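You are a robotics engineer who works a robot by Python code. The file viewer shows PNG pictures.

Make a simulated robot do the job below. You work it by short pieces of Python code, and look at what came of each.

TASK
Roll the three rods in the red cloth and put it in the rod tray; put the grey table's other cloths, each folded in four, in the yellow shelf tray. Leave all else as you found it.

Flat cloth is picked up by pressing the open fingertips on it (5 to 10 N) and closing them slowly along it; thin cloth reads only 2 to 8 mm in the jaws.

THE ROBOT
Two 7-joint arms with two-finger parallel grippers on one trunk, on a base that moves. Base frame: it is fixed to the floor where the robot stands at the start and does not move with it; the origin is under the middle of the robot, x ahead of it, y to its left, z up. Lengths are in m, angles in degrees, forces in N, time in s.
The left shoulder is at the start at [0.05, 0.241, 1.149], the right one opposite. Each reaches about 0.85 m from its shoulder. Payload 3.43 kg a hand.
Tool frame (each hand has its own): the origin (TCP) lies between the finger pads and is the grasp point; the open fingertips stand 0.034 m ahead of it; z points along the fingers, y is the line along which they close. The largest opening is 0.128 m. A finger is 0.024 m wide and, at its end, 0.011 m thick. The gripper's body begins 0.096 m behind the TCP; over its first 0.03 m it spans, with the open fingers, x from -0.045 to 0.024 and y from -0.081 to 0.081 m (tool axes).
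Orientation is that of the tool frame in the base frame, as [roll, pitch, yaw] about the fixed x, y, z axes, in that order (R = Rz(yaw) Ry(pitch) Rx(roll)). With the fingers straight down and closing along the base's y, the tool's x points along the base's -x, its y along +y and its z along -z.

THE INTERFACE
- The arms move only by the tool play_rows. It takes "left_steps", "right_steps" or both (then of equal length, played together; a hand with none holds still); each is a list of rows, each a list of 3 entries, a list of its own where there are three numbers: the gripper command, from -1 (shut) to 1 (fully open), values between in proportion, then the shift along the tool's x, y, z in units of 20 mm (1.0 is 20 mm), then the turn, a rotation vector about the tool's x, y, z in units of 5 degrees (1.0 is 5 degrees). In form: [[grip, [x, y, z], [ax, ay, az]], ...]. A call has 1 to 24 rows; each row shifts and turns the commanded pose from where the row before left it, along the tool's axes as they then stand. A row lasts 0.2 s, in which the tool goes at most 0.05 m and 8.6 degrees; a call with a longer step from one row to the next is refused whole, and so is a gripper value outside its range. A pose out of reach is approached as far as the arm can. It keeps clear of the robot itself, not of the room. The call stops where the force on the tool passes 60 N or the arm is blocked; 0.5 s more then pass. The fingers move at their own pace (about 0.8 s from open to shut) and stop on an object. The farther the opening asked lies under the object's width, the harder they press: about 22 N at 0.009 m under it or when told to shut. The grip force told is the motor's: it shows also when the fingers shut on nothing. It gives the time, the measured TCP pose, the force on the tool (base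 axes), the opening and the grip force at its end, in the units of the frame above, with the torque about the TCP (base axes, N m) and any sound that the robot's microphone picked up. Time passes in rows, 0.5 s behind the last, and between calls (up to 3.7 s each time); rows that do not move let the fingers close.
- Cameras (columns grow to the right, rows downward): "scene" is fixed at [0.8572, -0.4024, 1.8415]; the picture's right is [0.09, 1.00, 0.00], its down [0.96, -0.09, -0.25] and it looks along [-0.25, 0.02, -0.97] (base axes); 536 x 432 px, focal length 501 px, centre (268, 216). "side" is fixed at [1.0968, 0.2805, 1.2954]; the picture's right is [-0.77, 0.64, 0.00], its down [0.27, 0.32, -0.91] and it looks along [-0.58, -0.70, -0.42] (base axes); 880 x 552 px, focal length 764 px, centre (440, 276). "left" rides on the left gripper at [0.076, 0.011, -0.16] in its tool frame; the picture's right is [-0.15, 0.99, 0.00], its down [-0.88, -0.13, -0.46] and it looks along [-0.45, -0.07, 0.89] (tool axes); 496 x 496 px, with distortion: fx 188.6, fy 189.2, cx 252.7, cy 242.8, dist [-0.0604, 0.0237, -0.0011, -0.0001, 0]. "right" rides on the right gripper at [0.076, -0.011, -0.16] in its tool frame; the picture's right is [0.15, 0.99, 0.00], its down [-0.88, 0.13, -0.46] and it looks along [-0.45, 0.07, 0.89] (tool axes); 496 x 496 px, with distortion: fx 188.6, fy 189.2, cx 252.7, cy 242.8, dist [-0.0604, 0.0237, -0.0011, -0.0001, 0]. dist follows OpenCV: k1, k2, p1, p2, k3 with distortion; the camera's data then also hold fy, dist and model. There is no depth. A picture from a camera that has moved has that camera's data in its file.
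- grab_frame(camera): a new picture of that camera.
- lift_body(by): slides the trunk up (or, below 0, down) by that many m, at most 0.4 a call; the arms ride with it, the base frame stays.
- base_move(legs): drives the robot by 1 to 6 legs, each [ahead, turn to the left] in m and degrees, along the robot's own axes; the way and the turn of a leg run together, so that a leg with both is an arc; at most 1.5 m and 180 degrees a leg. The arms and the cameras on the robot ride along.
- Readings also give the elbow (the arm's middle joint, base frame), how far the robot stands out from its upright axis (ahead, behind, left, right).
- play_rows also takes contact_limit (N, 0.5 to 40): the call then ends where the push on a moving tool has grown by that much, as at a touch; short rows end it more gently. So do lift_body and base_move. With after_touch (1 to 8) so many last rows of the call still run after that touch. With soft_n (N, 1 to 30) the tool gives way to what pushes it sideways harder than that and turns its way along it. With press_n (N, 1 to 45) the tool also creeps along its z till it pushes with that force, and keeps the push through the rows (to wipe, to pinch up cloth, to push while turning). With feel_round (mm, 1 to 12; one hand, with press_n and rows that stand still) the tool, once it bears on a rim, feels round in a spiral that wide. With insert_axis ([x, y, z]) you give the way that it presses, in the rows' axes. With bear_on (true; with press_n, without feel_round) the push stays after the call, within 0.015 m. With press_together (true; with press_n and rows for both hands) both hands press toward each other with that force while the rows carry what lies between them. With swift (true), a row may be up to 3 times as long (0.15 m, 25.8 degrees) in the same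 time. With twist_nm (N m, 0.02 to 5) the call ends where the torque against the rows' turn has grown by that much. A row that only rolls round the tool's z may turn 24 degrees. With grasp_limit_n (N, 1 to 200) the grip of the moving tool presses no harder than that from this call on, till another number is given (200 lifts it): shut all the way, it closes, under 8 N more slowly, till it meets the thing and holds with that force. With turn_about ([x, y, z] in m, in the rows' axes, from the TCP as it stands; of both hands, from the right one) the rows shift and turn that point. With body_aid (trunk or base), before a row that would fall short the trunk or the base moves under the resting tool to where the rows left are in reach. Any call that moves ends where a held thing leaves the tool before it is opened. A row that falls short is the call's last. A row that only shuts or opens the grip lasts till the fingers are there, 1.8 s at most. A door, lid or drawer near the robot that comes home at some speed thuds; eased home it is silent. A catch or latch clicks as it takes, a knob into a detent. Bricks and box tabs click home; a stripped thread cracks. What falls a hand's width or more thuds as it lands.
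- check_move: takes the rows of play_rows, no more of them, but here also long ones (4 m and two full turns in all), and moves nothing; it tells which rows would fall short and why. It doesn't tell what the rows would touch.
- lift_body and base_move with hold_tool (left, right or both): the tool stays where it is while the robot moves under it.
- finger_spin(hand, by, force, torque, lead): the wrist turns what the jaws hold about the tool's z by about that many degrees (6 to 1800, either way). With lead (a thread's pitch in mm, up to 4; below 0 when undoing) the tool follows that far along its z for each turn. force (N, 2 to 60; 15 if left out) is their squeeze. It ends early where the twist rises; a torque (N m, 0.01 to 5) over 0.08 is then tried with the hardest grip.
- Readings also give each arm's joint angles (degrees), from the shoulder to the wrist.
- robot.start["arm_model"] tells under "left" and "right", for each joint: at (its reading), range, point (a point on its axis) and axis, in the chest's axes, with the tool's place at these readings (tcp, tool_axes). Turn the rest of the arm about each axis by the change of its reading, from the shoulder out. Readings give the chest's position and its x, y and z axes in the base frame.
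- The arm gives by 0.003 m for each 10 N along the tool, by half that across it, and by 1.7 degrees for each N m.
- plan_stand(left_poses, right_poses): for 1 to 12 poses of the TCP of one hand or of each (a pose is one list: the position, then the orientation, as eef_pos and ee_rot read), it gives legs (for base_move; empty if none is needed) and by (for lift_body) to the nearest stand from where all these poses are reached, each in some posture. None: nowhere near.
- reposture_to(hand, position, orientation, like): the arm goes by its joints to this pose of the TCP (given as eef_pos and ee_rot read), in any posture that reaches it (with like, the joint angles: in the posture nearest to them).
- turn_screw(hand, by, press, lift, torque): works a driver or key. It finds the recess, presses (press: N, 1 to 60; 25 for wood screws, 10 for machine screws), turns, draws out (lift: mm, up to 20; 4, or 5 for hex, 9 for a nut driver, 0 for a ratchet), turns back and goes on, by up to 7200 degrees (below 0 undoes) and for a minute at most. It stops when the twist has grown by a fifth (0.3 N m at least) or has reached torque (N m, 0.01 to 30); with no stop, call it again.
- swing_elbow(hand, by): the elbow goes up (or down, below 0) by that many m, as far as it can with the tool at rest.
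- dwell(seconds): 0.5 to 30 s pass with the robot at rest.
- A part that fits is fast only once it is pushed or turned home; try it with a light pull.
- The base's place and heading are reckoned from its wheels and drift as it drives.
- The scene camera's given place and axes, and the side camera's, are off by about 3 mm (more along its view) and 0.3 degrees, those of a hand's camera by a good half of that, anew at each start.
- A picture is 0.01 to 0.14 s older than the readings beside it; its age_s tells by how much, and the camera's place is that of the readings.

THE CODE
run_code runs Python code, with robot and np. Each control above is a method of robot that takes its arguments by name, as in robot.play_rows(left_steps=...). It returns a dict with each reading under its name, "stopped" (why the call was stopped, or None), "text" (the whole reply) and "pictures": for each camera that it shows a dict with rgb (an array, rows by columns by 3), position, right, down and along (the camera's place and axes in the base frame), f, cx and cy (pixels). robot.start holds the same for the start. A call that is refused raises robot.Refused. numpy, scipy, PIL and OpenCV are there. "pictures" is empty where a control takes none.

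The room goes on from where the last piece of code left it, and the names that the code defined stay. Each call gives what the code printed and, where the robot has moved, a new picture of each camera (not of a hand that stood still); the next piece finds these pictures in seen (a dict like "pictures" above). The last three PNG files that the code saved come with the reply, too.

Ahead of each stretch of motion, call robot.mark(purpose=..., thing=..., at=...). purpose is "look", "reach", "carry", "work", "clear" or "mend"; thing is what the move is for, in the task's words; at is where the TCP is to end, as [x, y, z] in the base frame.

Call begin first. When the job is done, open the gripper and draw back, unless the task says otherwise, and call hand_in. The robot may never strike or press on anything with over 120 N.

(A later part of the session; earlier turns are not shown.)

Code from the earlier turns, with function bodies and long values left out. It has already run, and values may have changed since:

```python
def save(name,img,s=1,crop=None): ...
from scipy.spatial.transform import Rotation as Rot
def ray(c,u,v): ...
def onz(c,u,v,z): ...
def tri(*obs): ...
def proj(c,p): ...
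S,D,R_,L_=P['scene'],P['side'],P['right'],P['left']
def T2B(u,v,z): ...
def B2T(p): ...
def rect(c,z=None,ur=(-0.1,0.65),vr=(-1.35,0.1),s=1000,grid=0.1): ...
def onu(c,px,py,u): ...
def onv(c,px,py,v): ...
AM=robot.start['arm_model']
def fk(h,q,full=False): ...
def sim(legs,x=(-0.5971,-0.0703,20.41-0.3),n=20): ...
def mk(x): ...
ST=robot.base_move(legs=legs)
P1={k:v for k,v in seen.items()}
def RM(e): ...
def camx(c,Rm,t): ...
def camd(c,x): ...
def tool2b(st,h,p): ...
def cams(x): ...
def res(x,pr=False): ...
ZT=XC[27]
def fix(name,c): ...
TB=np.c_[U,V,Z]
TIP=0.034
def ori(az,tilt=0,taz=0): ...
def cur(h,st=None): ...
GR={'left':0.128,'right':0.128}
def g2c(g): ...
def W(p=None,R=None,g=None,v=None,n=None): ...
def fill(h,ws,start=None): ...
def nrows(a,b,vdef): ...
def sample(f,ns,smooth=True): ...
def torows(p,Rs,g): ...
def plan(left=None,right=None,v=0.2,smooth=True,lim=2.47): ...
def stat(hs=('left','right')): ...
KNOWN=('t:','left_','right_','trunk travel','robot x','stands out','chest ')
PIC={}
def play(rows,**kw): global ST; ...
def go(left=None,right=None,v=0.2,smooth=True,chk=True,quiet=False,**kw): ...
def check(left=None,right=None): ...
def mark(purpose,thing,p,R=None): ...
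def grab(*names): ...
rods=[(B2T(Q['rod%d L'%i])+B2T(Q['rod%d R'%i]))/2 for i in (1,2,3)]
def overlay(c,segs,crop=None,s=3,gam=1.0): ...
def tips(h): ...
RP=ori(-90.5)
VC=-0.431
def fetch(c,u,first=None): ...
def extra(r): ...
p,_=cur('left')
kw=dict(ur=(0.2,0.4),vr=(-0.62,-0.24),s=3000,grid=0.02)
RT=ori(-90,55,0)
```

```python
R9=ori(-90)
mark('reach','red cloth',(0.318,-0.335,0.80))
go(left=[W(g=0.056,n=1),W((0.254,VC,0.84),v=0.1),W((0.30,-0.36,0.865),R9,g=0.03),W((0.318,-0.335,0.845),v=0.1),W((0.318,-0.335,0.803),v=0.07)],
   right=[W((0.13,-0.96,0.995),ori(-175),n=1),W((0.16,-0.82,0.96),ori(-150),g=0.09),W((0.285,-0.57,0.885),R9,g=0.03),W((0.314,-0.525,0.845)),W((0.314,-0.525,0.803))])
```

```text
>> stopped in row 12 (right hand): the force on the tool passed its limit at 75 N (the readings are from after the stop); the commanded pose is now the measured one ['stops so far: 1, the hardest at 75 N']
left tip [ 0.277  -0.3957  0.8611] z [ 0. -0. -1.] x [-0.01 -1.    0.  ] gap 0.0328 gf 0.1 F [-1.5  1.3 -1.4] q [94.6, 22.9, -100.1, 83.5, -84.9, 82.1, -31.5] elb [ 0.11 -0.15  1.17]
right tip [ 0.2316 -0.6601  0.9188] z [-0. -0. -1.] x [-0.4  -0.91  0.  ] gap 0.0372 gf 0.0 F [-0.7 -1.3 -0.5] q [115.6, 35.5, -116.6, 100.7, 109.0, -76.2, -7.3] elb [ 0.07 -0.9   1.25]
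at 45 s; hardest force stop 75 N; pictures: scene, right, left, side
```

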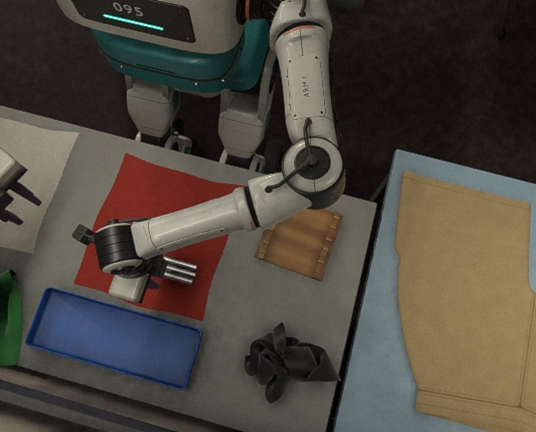

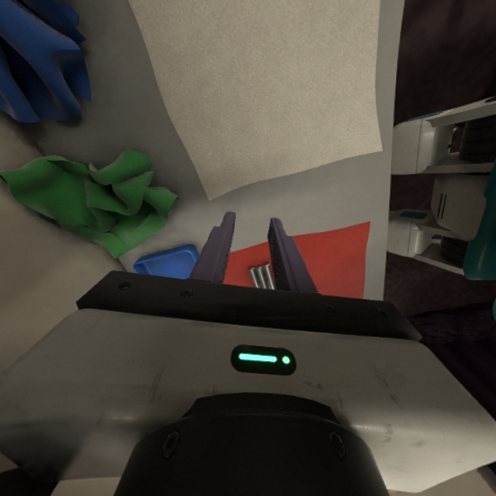

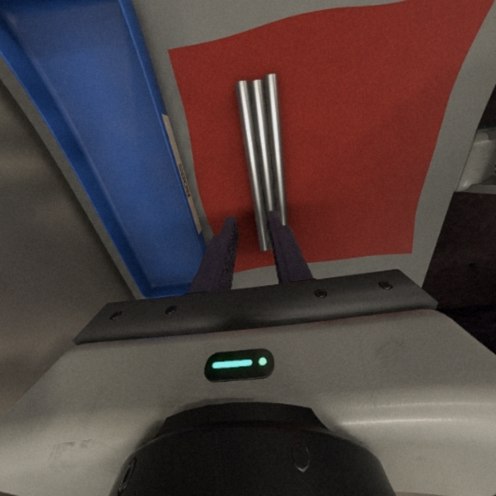

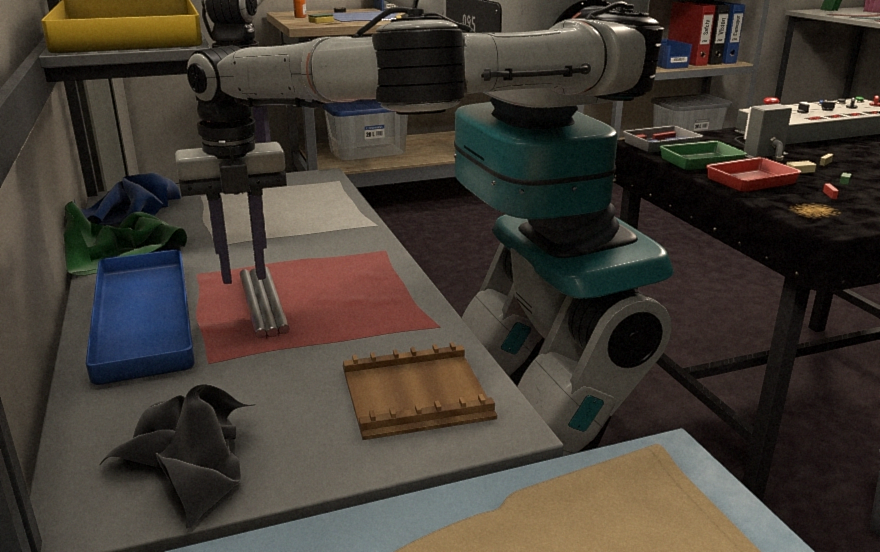

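```python
grab('side','left','right','scene')
g=lambda im,ga=0.6: np.clip((im/255.)**ga*255,0,255)
save('a.png',np.vstack([g(D['rgb'][0:110,20:300]),g(PIC['side']['rgb'][0:110,20:300])]),5)
save('b.png',np.hstack([g(P1['left']['rgb'][280:496,0:160]),g(P1['right']['rgb'][280:496,336:496])]),5)
save('c.png',g(PIC['right']['rgb'],0.5),2.5)
```

```text
at 45 s; pictures: a.png, b.png, c.png
```

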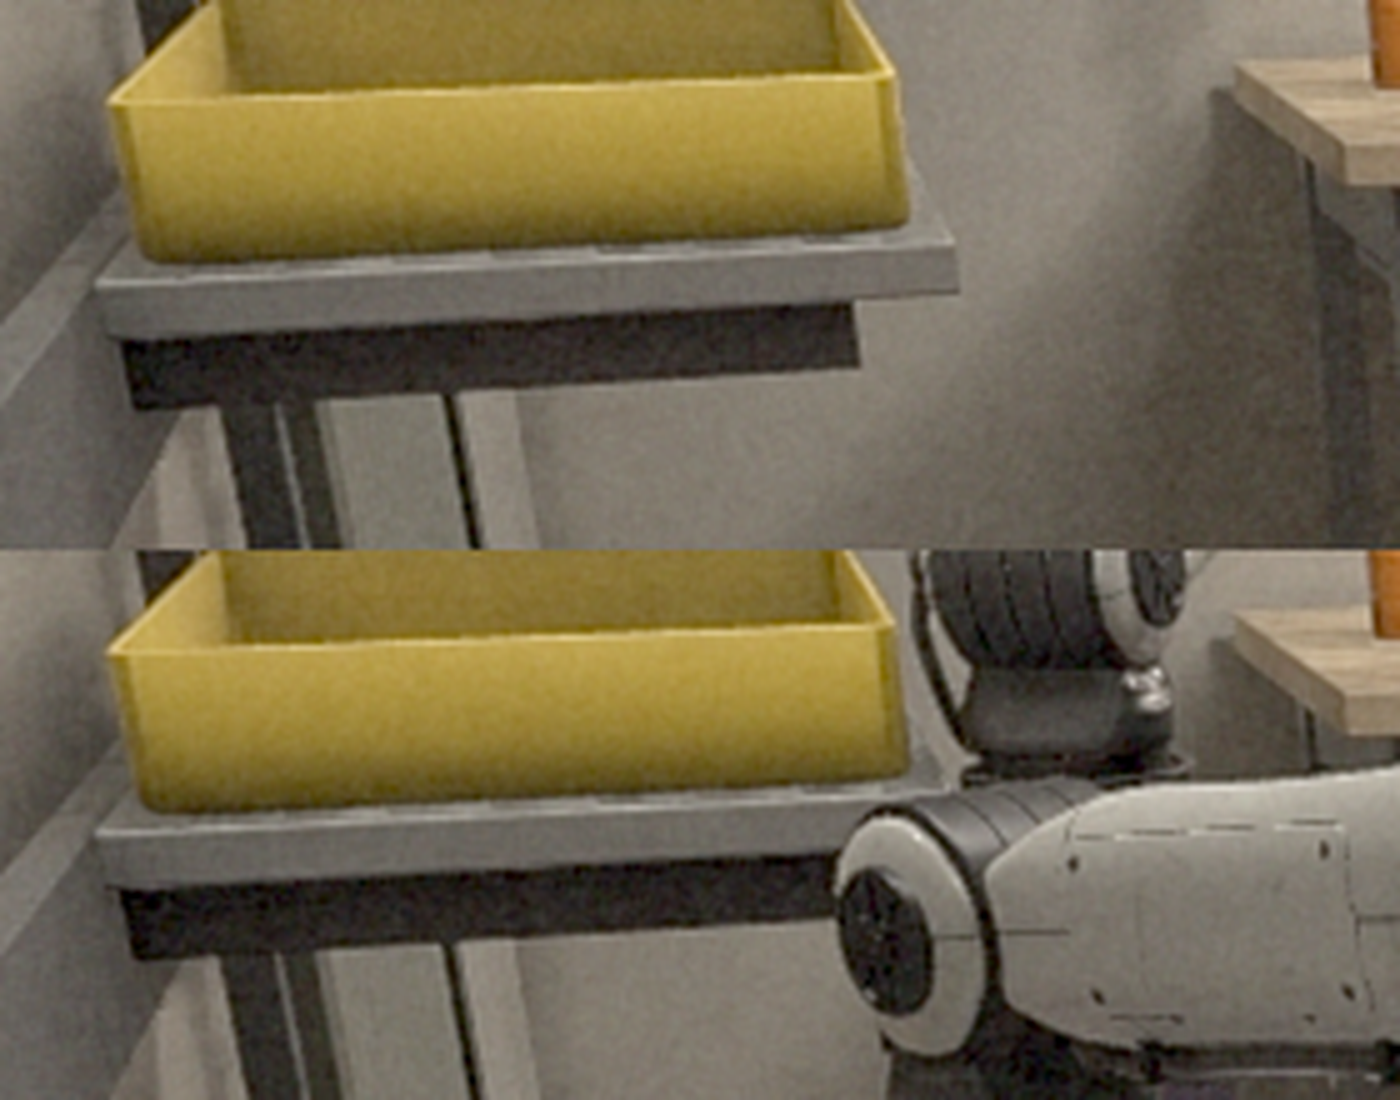

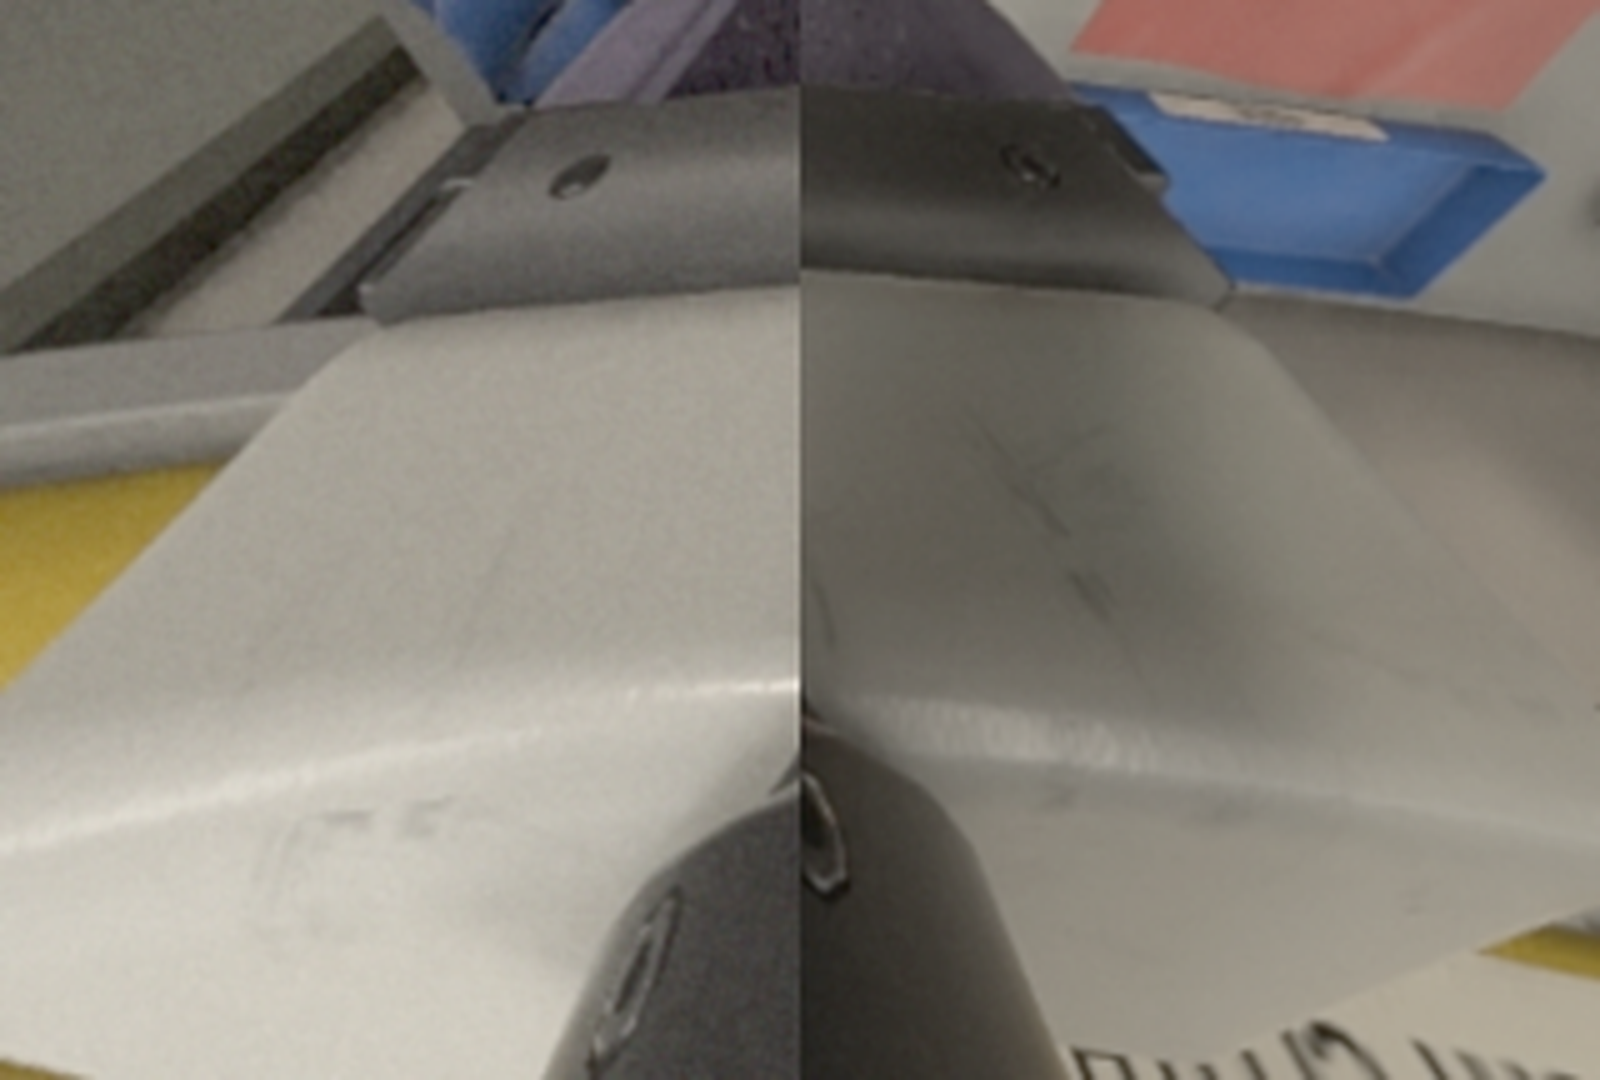

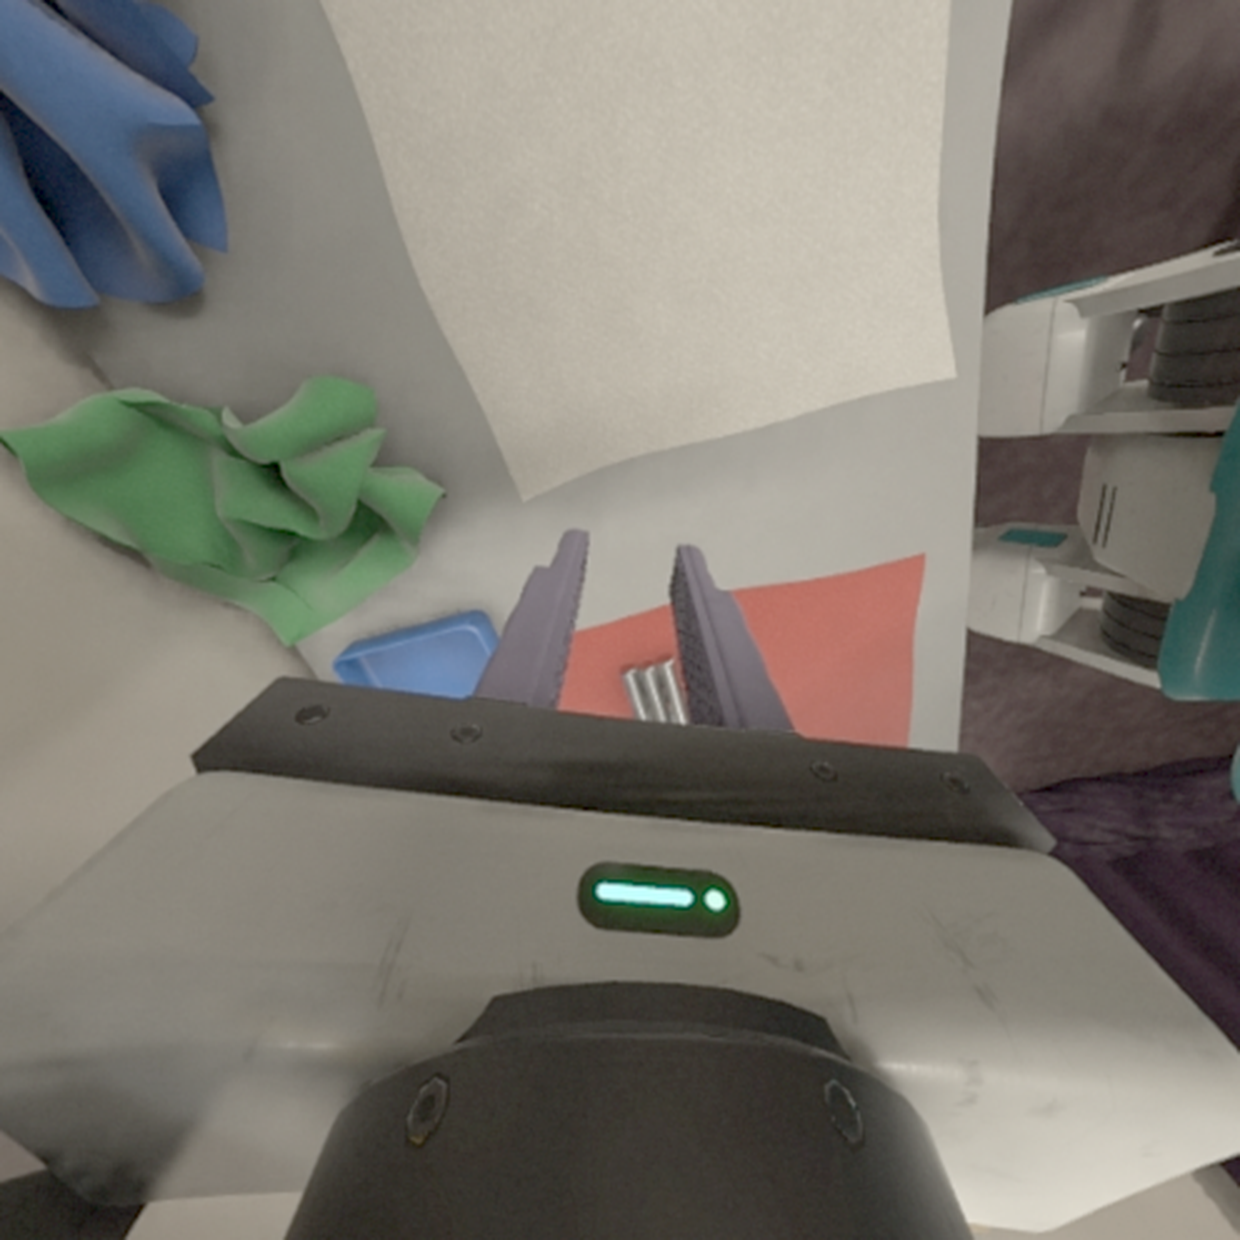

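```python
Df=fix('side',D);L1=fix('left',P1['left']);R1=fix('right',P1['right'])
def onzT(c,x,y,z): return B2T(onz(c,x,y,z))
for v in (-0.55,-0.6,-0.65,-0.7,-0.75,-0.8):
    a=onv(Df,20+957/5,245/5,v);b=onv(Df,20+960/5,292/5,v)
    print(v,'top',a,'L1 says',onzT(L1,0.5,280+430/5,a[2]),onzT(L1,280/5,280+395/5,a[2]),'| bot',b,onzT(L1,3,280+355/5,b[2]),onzT(L1,365/5,280+322/5,b[2]))
    print('    back',onv(Df,20+97/5,283/5,v),'bracket',onv(Df,20+135/5,410/5,v),onv(Df,20+860/5,368/5,v))
print('post',onzT(Df,440/5,985/5,ZT),onzT(Df,485/5,980/5,ZT),onzT(Df,522/5,955/5,ZT))
Sf=fix('scene',S)
print('wall',onzT(PIC['right'],100/2.5,380/2.5,ZT),onzT(PIC['right'],310/2.5,670/2.5,ZT))
for u in (0.49,0.5,0.51,0.52): print('rail',u,onu(Df,2,425/5,u),onu(Df,2,525/5,u),onu(Df,2,940/5,u),onu(Sf,100/2.5,970/2.5,u),onu(Sf,100/2.5,998/2.5,u))
```

```text
-0.55 top [ 0.276  -0.55    1.1372] L1 says [ 0.254  -0.7029  1.1372] [ 0.2537 -0.6611  1.1372] | bot [ 0.2767 -0.55    1.1247] [ 0.2543 -0.7188  1.1247] [ 0.2555 -0.6607  1.1247]
    back [ 0.4902 -0.55    1.1383] bracket [ 0.4877 -0.55    1.1059] [ 0.3057 -0.55    1.1059]
-0.6 top [ 0.2732 -0.6     1.1303] L1 says [ 0.2643 -0.7207  1.1303] [ 0.2639 -0.6753  1.1303] | bot [ 0.274  -0.6     1.1172] [ 0.2639 -0.7367  1.1172] [ 0.2653 -0.6739  1.1172]
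    back [ 0.497  -0.6     1.1314] bracket [ 0.4944 -0.6     1.0976] [ 0.3043 -0.6     1.0975]
-0.65 top [ 0.2705 -0.65    1.1234] L1 says [ 0.2746 -0.7384  1.1234] [ 0.2742 -0.6895  1.1234] | bot [ 0.2713 -0.65    1.1097] [ 0.2735 -0.7545  1.1097] [ 0.275  -0.6872  1.1097]
    back [ 0.5037 -0.65    1.1245] bracket [ 0.501  -0.65    1.0892] [ 0.3028 -0.65    1.0892]
-0.7 top [ 0.2677 -0.7     1.1164] L1 says [ 0.2848 -0.7562  1.1164] [ 0.2844 -0.7036  1.1164] | bot [ 0.2685 -0.7     1.1022] [ 0.2832 -0.7724  1.1022] [ 0.2847 -0.7004  1.1022]
    back [ 0.5105 -0.7     1.1177] bracket [ 0.5077 -0.7     1.0809] [ 0.3014 -0.7     1.0809]
-0.75 top [ 0.2649 -0.75    1.1095] L1 says [ 0.2951 -0.774   1.1095] [ 0.2946 -0.7178  1.1095] | bot [ 0.2658 -0.75    1.0948] [ 0.2928 -0.7903  1.0948] [ 0.2945 -0.7136  1.0948]
    back [ 0.5173 -0.75    1.1108] bracket [ 0.5143 -0.75    1.0726] [ 0.2999 -0.75    1.0726]
-0.8 top [ 0.2622 -0.8     1.1026] L1 says [ 0.3054 -0.7917  1.1026] [ 0.3049 -0.732   1.1026] | bot [ 0.2631 -0.8     1.0873] [ 0.3024 -0.8082  1.0873] [ 0.3042 -0.7269  1.0873]
    back [ 0.524  -0.8     1.1039] bracket [ 0.521  -0.8     1.0643] [ 0.2985 -0.8     1.0642]
post [ 0.5223 -1.0323  0.7965] [ 0.5056 -1.0329  0.7965] [ 0.493  -1.062   0.7965]
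wall [ 0.5255 -0.8184  0.7965] [ 0.5217 -0.5952  0.7965]
rail 0.49 [ 0.49   -0.2692  1.1523] [ 0.49   -0.247   1.1375] [ 0.49   -0.1623  1.0814] [ 0.49   -0.4402  1.1094] [ 0.49   -0.4095  1.1749]
rail 0.5 [ 0.5    -0.3248  1.143 ] [ 0.5    -0.3011  1.1273] [ 0.5    -0.2109  1.0675] [ 0.5    -0.4608  1.057 ] [ 0.5    -0.4279  1.1273]
rail 0.51 [ 0.51   -0.3804  1.1337] [ 0.51   -0.3552  1.117 ] [ 0.51   -0.2594  1.0535] [ 0.51   -0.4814  1.0047] [ 0.51   -0.4463  1.0796]
rail 0.52 [ 0.52   -0.4359  1.1244] [ 0.52   -0.4093  1.1068] [ 0.52   -0.308   1.0396] [ 0.52   -0.502   0.9523] [ 0.52   -0.4647  1.0319]
at 45 s; pictures: none, as the robot has not moved
```

```python
def chestT(st=None):
    st=st or ST;A=np.array(st['chest axes']).T;return TB.T@A,B2T(st['chest position'])
def fkT(h,q,CT=None):
    A,t=CT or chestT();p,Rm,ps,ax=fk(h,q,True);Rm=A@Rm
    return A@p+t+TIP*Rm[:,2],Rm,ps@A.T+t,ax@A.T
def track(h,ps,Rs,q0=None,k=0.0,Wt=np.ones(7)):
    q=np.array(q0 if q0 is not None else ST[h+'_joint angles'],float);rg=np.array(AM[h]['range']);out=[];CT=chestT()
    for p,Rm in zip(ps,Rs):
        for it in range(6):
            p0,R0,js,ax=fkT(h,q,CT);e=np.r_[p-p0,0.2*Rot.from_matrix(Rm@R0.T).as_rotvec()]
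            J=np.vstack([np.cross(ax,p0-js).T,0.2*ax.T])*Wt
            Jp=J.T@np.linalg.inv(J@J.T+1e-5*np.eye(6));dq=Jp@e
            if it==0 and k: dq+=k*(np.eye(7)-Jp@J)@np.radians(rg.mean(1)-q)
            q=np.clip(q+np.degrees(dq*Wt),rg[:,0],rg[:,1])
            if np.linalg.norm(e)<3e-4: break
        out.append(q.copy())
    return np.array(out)
def lin(ps,Rs,n=10):
    f=[dict(p=np.array(p,float),R=r,g=0) for p,r in zip(ps,Rs)];return sample(f,[n]*(len(f)-1),False)[:2]
for k in (0,0.02,0.1):
    qs=track('right',*lin([(0.1267,-0.9976,1.0),(0.16,-0.82,0.96),(0.2316,-0.66,0.9188)],[ori(180),ori(-150),ori(-113.6)],6),q0=[154.7,88.0,-133.9,101.3,96.1,-110.0,13.5],k=k);print(k,qs[-1].round(1),fkT('right',qs[-1])[2][3])
    qs=track('left',*lin([(0.2085,-0.506,1.029),(0.168,-0.178,0.92),(0.1685,-0.1475,0.8346)],[ori(180),ori(-94.8),ori(-94.8)],8),q0=[108.6,8.4,-86.8,81.2,-72.5,98.4,-105.4],k=k);print(k,qs[-1].round(1),fkT('left',qs[-1])[2][3])
print('seen right [115.6, 35.5, -116.6, 100.7, 109.0, -76.2, -7.3]; left [93.6, 70.8, -102.7, 112.2, -92.0, 80.9, -54.2]')
BOX={'shelf':((0.271,-1.06,1.11),(0.52,-0.632,1.127)),'bracket':((0.30,-0.68,1.088),(0.52,-0.64,1.112)),'bracket2':((0.30,-1.06,1.088),(0.52,-0.95,1.112)),
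'ytray':((0.281,-0.97,1.125),(0.497,-0.645,1.178)),'rail':((0.50,-1.1,1.05),(0.55,0.1,1.13)),'wall':((0.522,-2,0),(0.7,1,2.5)),'post':((0.49,-1.07,0.79),(0.53,-1.03,1.6)),'postL':((0.49,-0.03,0.79),(0.53,0.08,1.6)),'table':((0,-1.06,0.76),(0.52,0,0.7975))}
def handpts(h):
    sy=0.011 if h=='left' else -0.011;P_=[]
    for z in (-0.096,-0.125,-0.155):
        for y in np.linspace(-0.078,0.078,9):
            for x in (-0.024,0.024): P_.append((x,y,z,0.004))
        for y in (-0.02,0.02): P_.append((-0.045,y,z,0.003))
    for z in (-0.17,-0.19,-0.21): P_.append((0,0,z,0.045))
    P_+=[(0,0,-0.236,0.052),(0.078,sy,-0.168,0.028),(0.09,sy,-0.19,0.025),(0.05,sy,-0.19,0.02)]
    return np.array(P_)
HP={h:handpts(h) for h in ('left','right')}
def spheres(h,q,CT=None):
    p,Rm,js,ax=fkT(h,q,CT);tcp=p-TIP*Rm[:,2]
    c=[np.c_[tcp+HP[h][:,:3]@Rm.T,HP[h][:,3]]]
    t=np.linspace(0,1,12)[:,None];c.append(np.c_[js[5]+(js[3]-js[5])*t,0.044+0.014*t]);c.append([[*js[3],0.07]])
    c.append(np.c_[js[3]+(js[1]-js[3])*t,0.055+0*t])
    return np.vstack(c)
def clearance(h,qs,skip=()):
    CT=chestT();best={}
    for i,q in enumerate(qs):
        s=spheres(h,q,CT)
        for n,(lo,hi) in BOX.items():
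            if n in skip: continue
            d=np.linalg.norm(np.maximum(0,np.maximum(lo-s[:,:3],s[:,:3]-hi)),axis=1)-s[:,3];j=d.argmin()
            if n not in best or d[j]<best[n][0]: best[n]=(round(float(d[j]),3),i,'hand' if j<len(HP[h]) else 'arm')
    return {k:v for k,v in best.items() if v[0]<0.06}
print('now',clearance('right',[ST['right_joint angles']]))
for end in ((0.314,-0.525),(0.314,-0.50),(0.314,-0.48)):
    qs=track('right',*lin([cur('right')[0],(0.2,-0.58,0.88),(0.23,end[1],0.85),(*end,0.84),(*end,0.80)],[cur('right')[1],R9,R9,R9,R9],5));print(end,qs[-1].round(0),fkT('right',qs[-1])[2][3],clearance('right',qs))
```

```text
0 [ 120.7   33.1 -123.5  101.   113.2  -71.4   -9.2] [ 0.061  -0.8913  1.2771]
0 [  96.4   70.6 -106.1  112.4  -91.8   79.9  -53.9] [-0.0677  0.0307  1.1577]
0.02 [ 108.6   37.8 -107.1  101.   103.4  -82.1   -5.5] [ 0.0697 -0.9107  1.2255]
0.02 [ 86.1  71.2 -93.9 112.4 -94.1  83.5 -54.1] [-0.0703  0.0317  1.1402]
0.1 [  75.4   35.6  -63.6  101.    81.2 -109.5   -4.4] [ 0.0808 -0.9013  1.0916]
0.1 [ 63.9  70.  -67.7 112.4 -98.9  91.1 -54.9] [-0.0745  0.0296  1.1021]
seen right [115.6, 35.5, -116.6, 100.7, 109.0, -76.2, -7.3]; left [93.6, 70.8, -102.7, 112.2, -92.0, 80.9, -54.2]
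now {'shelf': (-0.007, 0, 'hand'), 'bracket': (-0.004, 0, 'hand'), 'ytray': (-0.003, 0, 'hand')}
(0.314, -0.525) [  94.    5. -115.   63.  106.  -71.  -36.] [ 0.1324 -0.7455  1.1638] {'shelf': (-0.014, 19, 'arm'), 'bracket': (-0.004, 0, 'hand'), 'ytray': (-0.002, 0, 'hand')}
(0.314, -0.5) [  93.    1. -114.   58.  106.  -72.  -35.] [ 0.1322 -0.7223  1.1591] {'shelf': (-0.006, 0, 'hand'), 'bracket': (-0.004, 0, 'hand'), 'ytray': (-0.002, 0, 'hand')}
(0.314, -0.48) [  93.   -3. -114.   54.  107.  -73.  -36.] [ 0.1306 -0.7027  1.1548] {'shelf': (-0.006, 0, 'hand'), 'bracket': (-0.004, 0, 'hand'), 'ytray': (-0.002, 0, 'hand')}
at 45 s; pictures: none, as the robot has not moved
```

```python
def safe(left=None,right=None,v=0.2,smooth=True,skip=(),show=True):
    rows,SM=plan(left,right,v,smooth);out={}
    for h,s in SM.items():
        qs=track(h,s[0],s[1],k=0.006);out[h]=clearance(h,qs[1:],skip)
        if show: print(h,len(qs)-1,'rows; end q',qs[-1].round(0),'elbow',fkT(h,qs[-1])[2][3].round(2),out[h])
    return out
for t in (40,45,50,55,60):
    RT=ori(-90,t,0);print(t)
    ws=[W((0.32,VC,0.85),R9),W((0.32,VC,0.8)),W((0.29,VC,0.84),ori(-90,t/2,0)),W((0.255,VC,0.83),RT),W((0.22,VC,0.86),RT),W((0.15,VC,0.89),ori(-90,20,0)),W((0.05,-0.335,0.85),ori(-90)),W((0.05,-0.335,0.8),ori(-90))]
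    check(left=ws);safe(left=ws[:4])
```

```text
40
every row is in reach
left 10 rows; end q [  94.   21. -117.  121. -141.   78.   23.] elbow [ 0.11 -0.16  1.16] {}
45
every row is in reach
left 10 rows; end q [  93.   20. -119.  122. -148.   82.   28.] elbow [ 0.11 -0.17  1.15] {}
50
every row is in reach
left 12 rows; end q [  90.   18. -121.  123. -155.   86.   31.] elbow [ 0.11 -0.17  1.14] {'table': (0.052, 11, 'hand')}
55
every row is in reach
left 12 rows; end q [  88.   17. -124.  123. -162.   91.   35.] elbow [ 0.12 -0.18  1.13] {'table': (0.039, 11, 'hand')}
60
every row is in reach
left 12 rows; end q [  89.   13. -129.  123. -164.   94.   41.] elbow [ 0.12 -0.2   1.13] {'table': (0.024, 11, 'hand')}
at 45 s; pictures: scene, side
```

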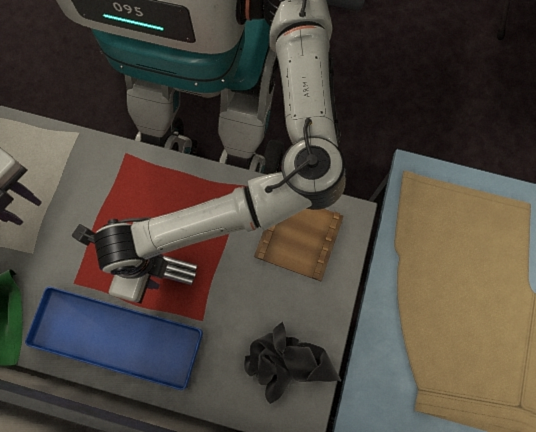

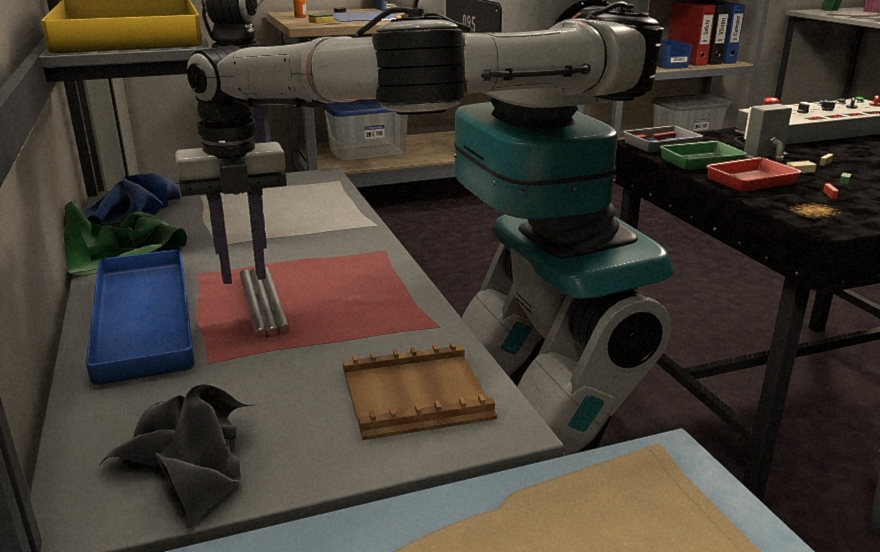

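```python
def go(left=None,right=None,v=0.2,smooth=True,chk=True,quiet=False,margin=0.012,skip=(),**kw):
    rows,SM=plan(left,right,v,smooth,7.3 if kw.get('swift') else 2.47);n=len(next(iter(rows.values())))
    if chk:
        for h,s in SM.items():
            cl=clearance(h,track(h,s[0],s[1],k=0.006)[1:],skip);bad={k:x for k,x in cl.items() if x[0]<margin}
            if bad: raise RuntimeError('%s too near: %s'%(h,bad))
    k=int(np.ceil(n/24));cuts=np.linspace(0,n,k+1).round().astype(int)
    for a,b in zip(cuts[:-1],cuts[1:]):
        part={h:x[a:b] for h,x in rows.items()}
        if chk:
            c=robot.check_move(**{h+'_steps':x for h,x in part.items()})
            if 'every row is in reach' not in c['text']: raise RuntimeError('rows %d..%d of %d: '%(a,b,n)+c['text'])
        r=play(part,**kw)
        for h in rows: GR[h]=float(SM[h][2][b])
        if r['stopped']:
            if 'contact_limit' not in kw:
                stat(rows.keys());raise RuntimeError('stopped: '+str(r['stopped']))
            break
    if not quiet: stat(rows.keys())
    return r
GR['left']=0.033;GR['right']=0.037
mark('reach','red cloth',(0.3205,-0.436,0.80))
go(left=[W((0.305,-0.425,0.855),R9,g=0.03,n=2),W((0.3205,-0.436,0.84),n=2),W((0.3205,-0.436,0.803),v=0.06)],
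   right=[W((0.18,-0.665,0.915)),W((0.13,-0.67,0.91),R9),W((0.11,-0.67,0.90))],margin=0.0)
```

```text
>> None ['stops so far: 1, the hardest at 75 N']
left tip [ 0.3202 -0.4364  0.8024] z [ 0. -0. -1.] x [-0. -1. -0.] gap 0.0297 gf 0.0 F [ 0.   2.5 -2.4] q [87.5, 10.1, -101.3, 63.0, -86.9, 78.3, -38.1] elb [ 0.12 -0.22  1.13]
right tip [ 0.11   -0.67    0.9005] z [-0.   -0.01 -1.  ] x [-0.   -1.    0.01] gap 0.0372 gf 0.1 F [-0.6 -1.2  0.3] q [118.2, 46.2, -116.5, 129.2, 102.0, -74.4, -12.4] elb [ 0.03 -0.95  1.25]
at 47 s; pictures: scene, right, left, side
```

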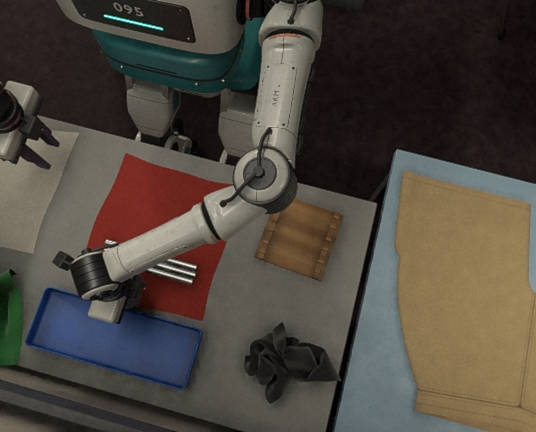

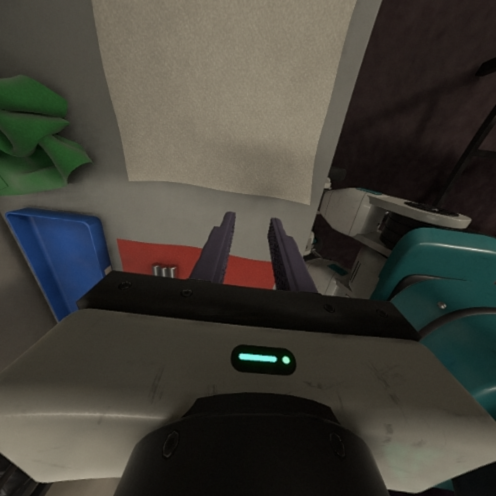

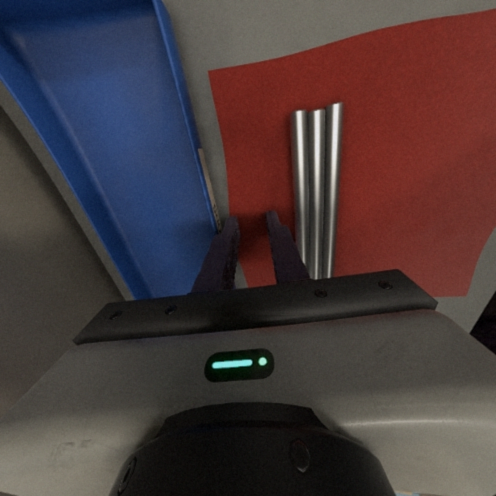

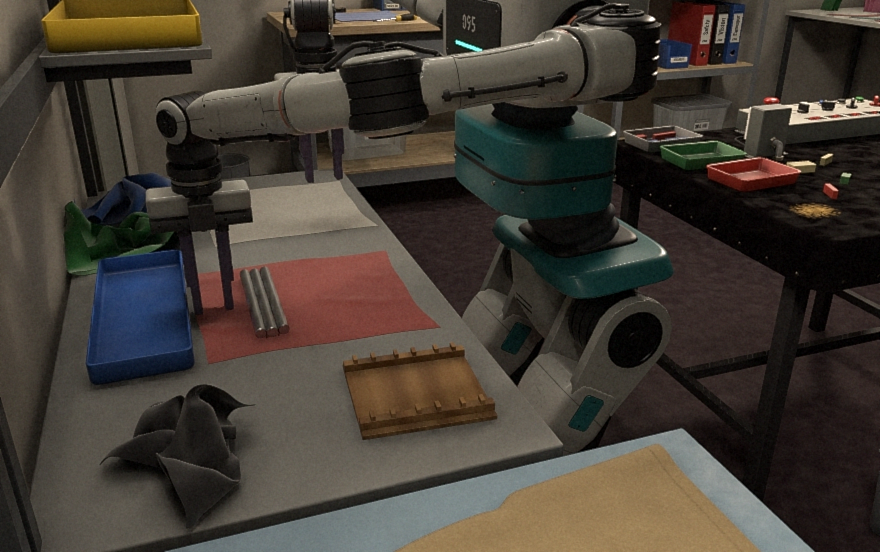

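```python
def extra(r):
    x=[l for l in r['text'].split('\n') if (not l.startswith(KNOWN) and 'joints allow' not in l and not l.startswith(('stopped in','stops so far')))]
    if x or r['stopped']: print('>>',r['stopped'],x)
def pinch(hs,shift=None,force=7,pre=3,n=None):
    "press and close slowly; shift: table-frame travel of the hand while closing"
    rows={};n=n or int(np.ceil((max(GR[h] for h in hs)-0.012)/0.0055))
    for h in hs:
        _,Rm=cur(h);g0=GR[h];d=Rm.T@np.array(shift[h] if shift and h in shift else (0,0,0.))/0.02
        gs=list(np.linspace(g0,0.012,n+1)[1:])+[0.0];fr=-np.diff([g0]+gs[:-1]+[0.004])/(g0-0.004)
        rows[h]=[[g2c(g0),[0,0,0],[0,0,0]]]*pre+[[g2c(g),[float(x) for x in d*f],[0,0,0]] for g,f in zip(gs,fr)]+[[-1,[0,0,0],[0,0,0]]]*2
    r=play(rows,press_n=force)
    for h in hs: GR[h]=0.0
    stat(hs);return r
def zoom(h,name='a.png',s=5): save(name,np.clip((PIC[h]['rgb']/255.)**0.7*255,0,255),s,(130,100,380,310))
def zside(p,name='b.png',w=130,hh=90,s=5):
    x,y=proj(PIC['side'],T2B(*p))[0].astype(int);save(name,np.clip((PIC['side']['rgb']/255.)**0.7*255,0,255),s,(max(0,x-w),max(0,y-hh),x+w,y+hh))
mark('reach','red cloth',(0.308,-0.436,0.799))
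pinch(['left'],{'left':(-0.011,0,0)})
grab('left','side');zoom('left');zside((0.3,-0.43,0.82))
```

```text
left tip [ 0.3116 -0.4364  0.8009] z [ 0.01 -0.   -1.  ] x [ 0. -1.  0.] gap 0.0036 gf 3.2 F [0.9 0.7 7. ] q [87.6, 11.6, -101.6, 66.8, -87.8, 77.5, -35.4] elb [ 0.12 -0.21  1.13]
at 49 s; pictures: scene, left, side, a.png, b.png
```

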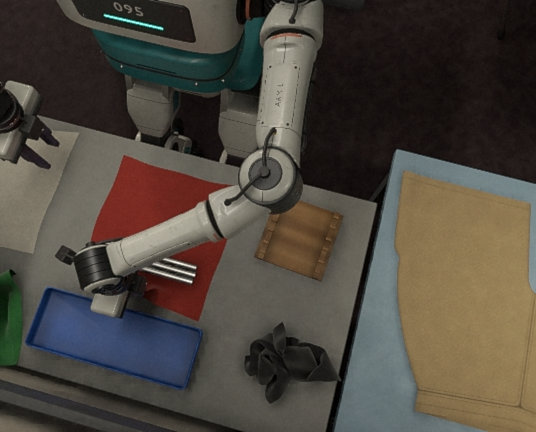

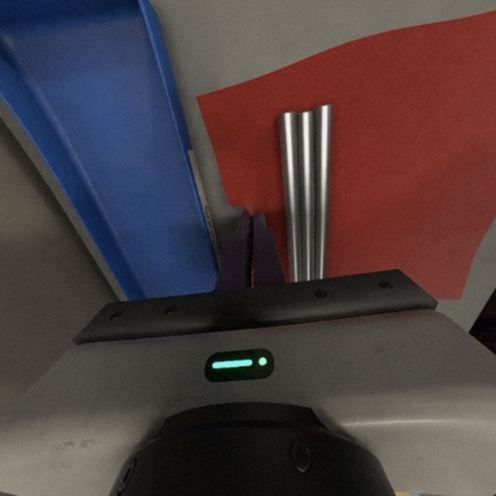

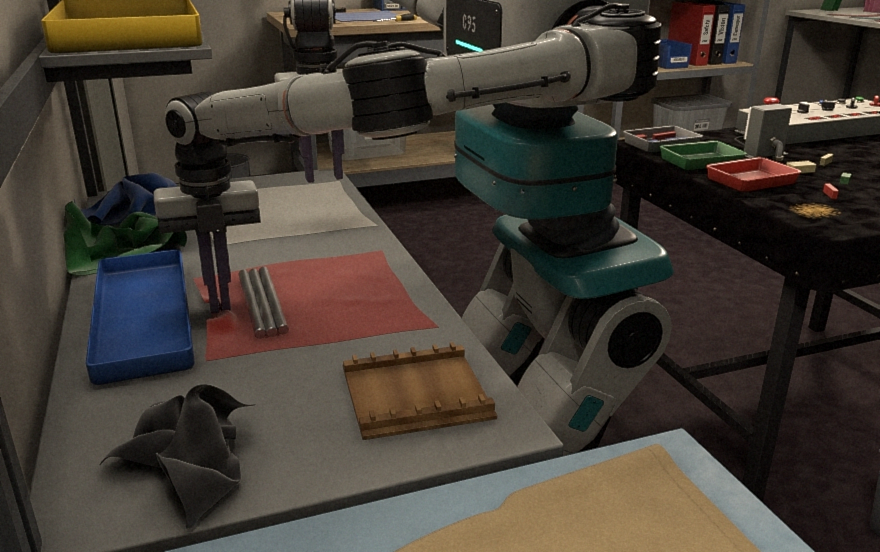

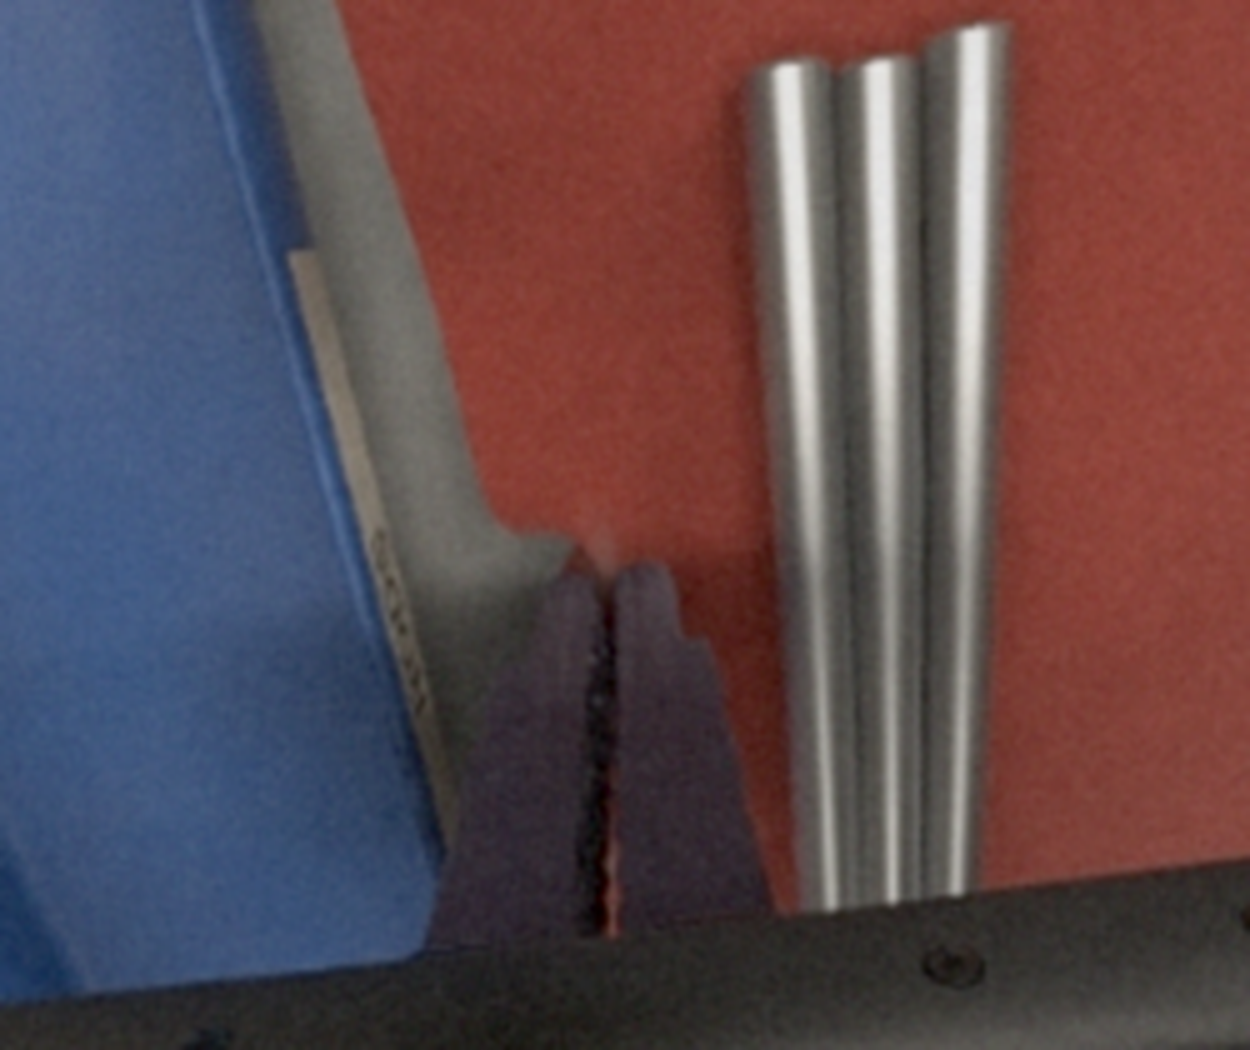

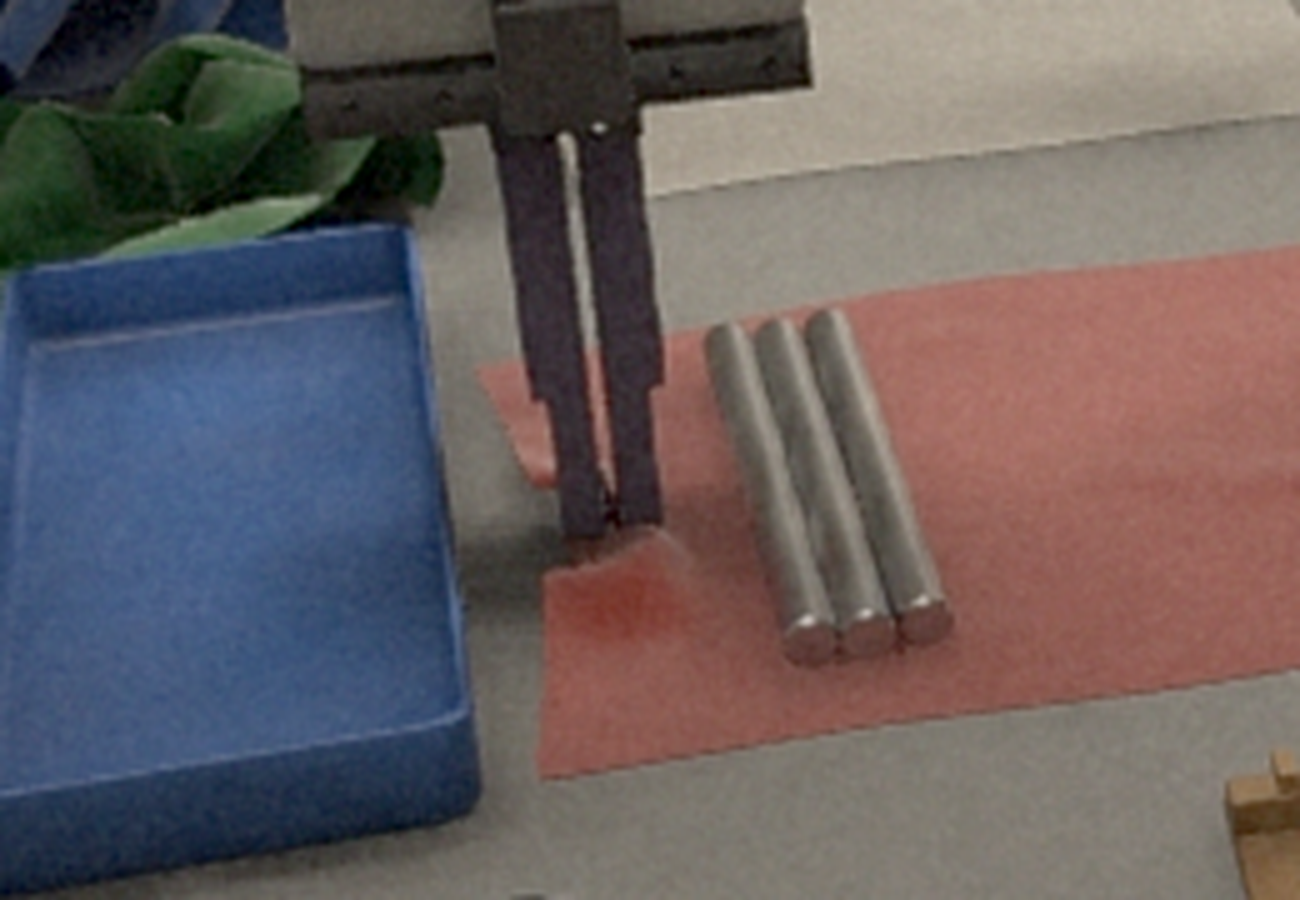

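```python
mark('work','red cloth',(0.24,-0.436,0.831),ori(-90,50,0))
go(left=[W((0.305,-0.436,0.82),ori(-90,10,0),n=2),W((0.287,-0.436,0.836),ori(-90,24,0),n=3),W((0.263,-0.436,0.837),ori(-90,38,0),n=3),W((0.24,-0.436,0.831),ori(-90,50,0),n=3)])
grab('left','side');zoom('left');zside((0.26,-0.43,0.82))
```

```text
left tip [ 0.2375 -0.4358  0.8282] z [ 0.76 -0.   -0.65] x [-0. -1.  0.] gap 0.002 gf 22.5 F [-0.2 -1.6 -1. ] q [89.1, 17.2, -120.8, 125.2, -154.9, 89.2, 32.2] elb [ 0.11 -0.18  1.13]
at 52 s; pictures: scene, left, side, a.png, b.png
```

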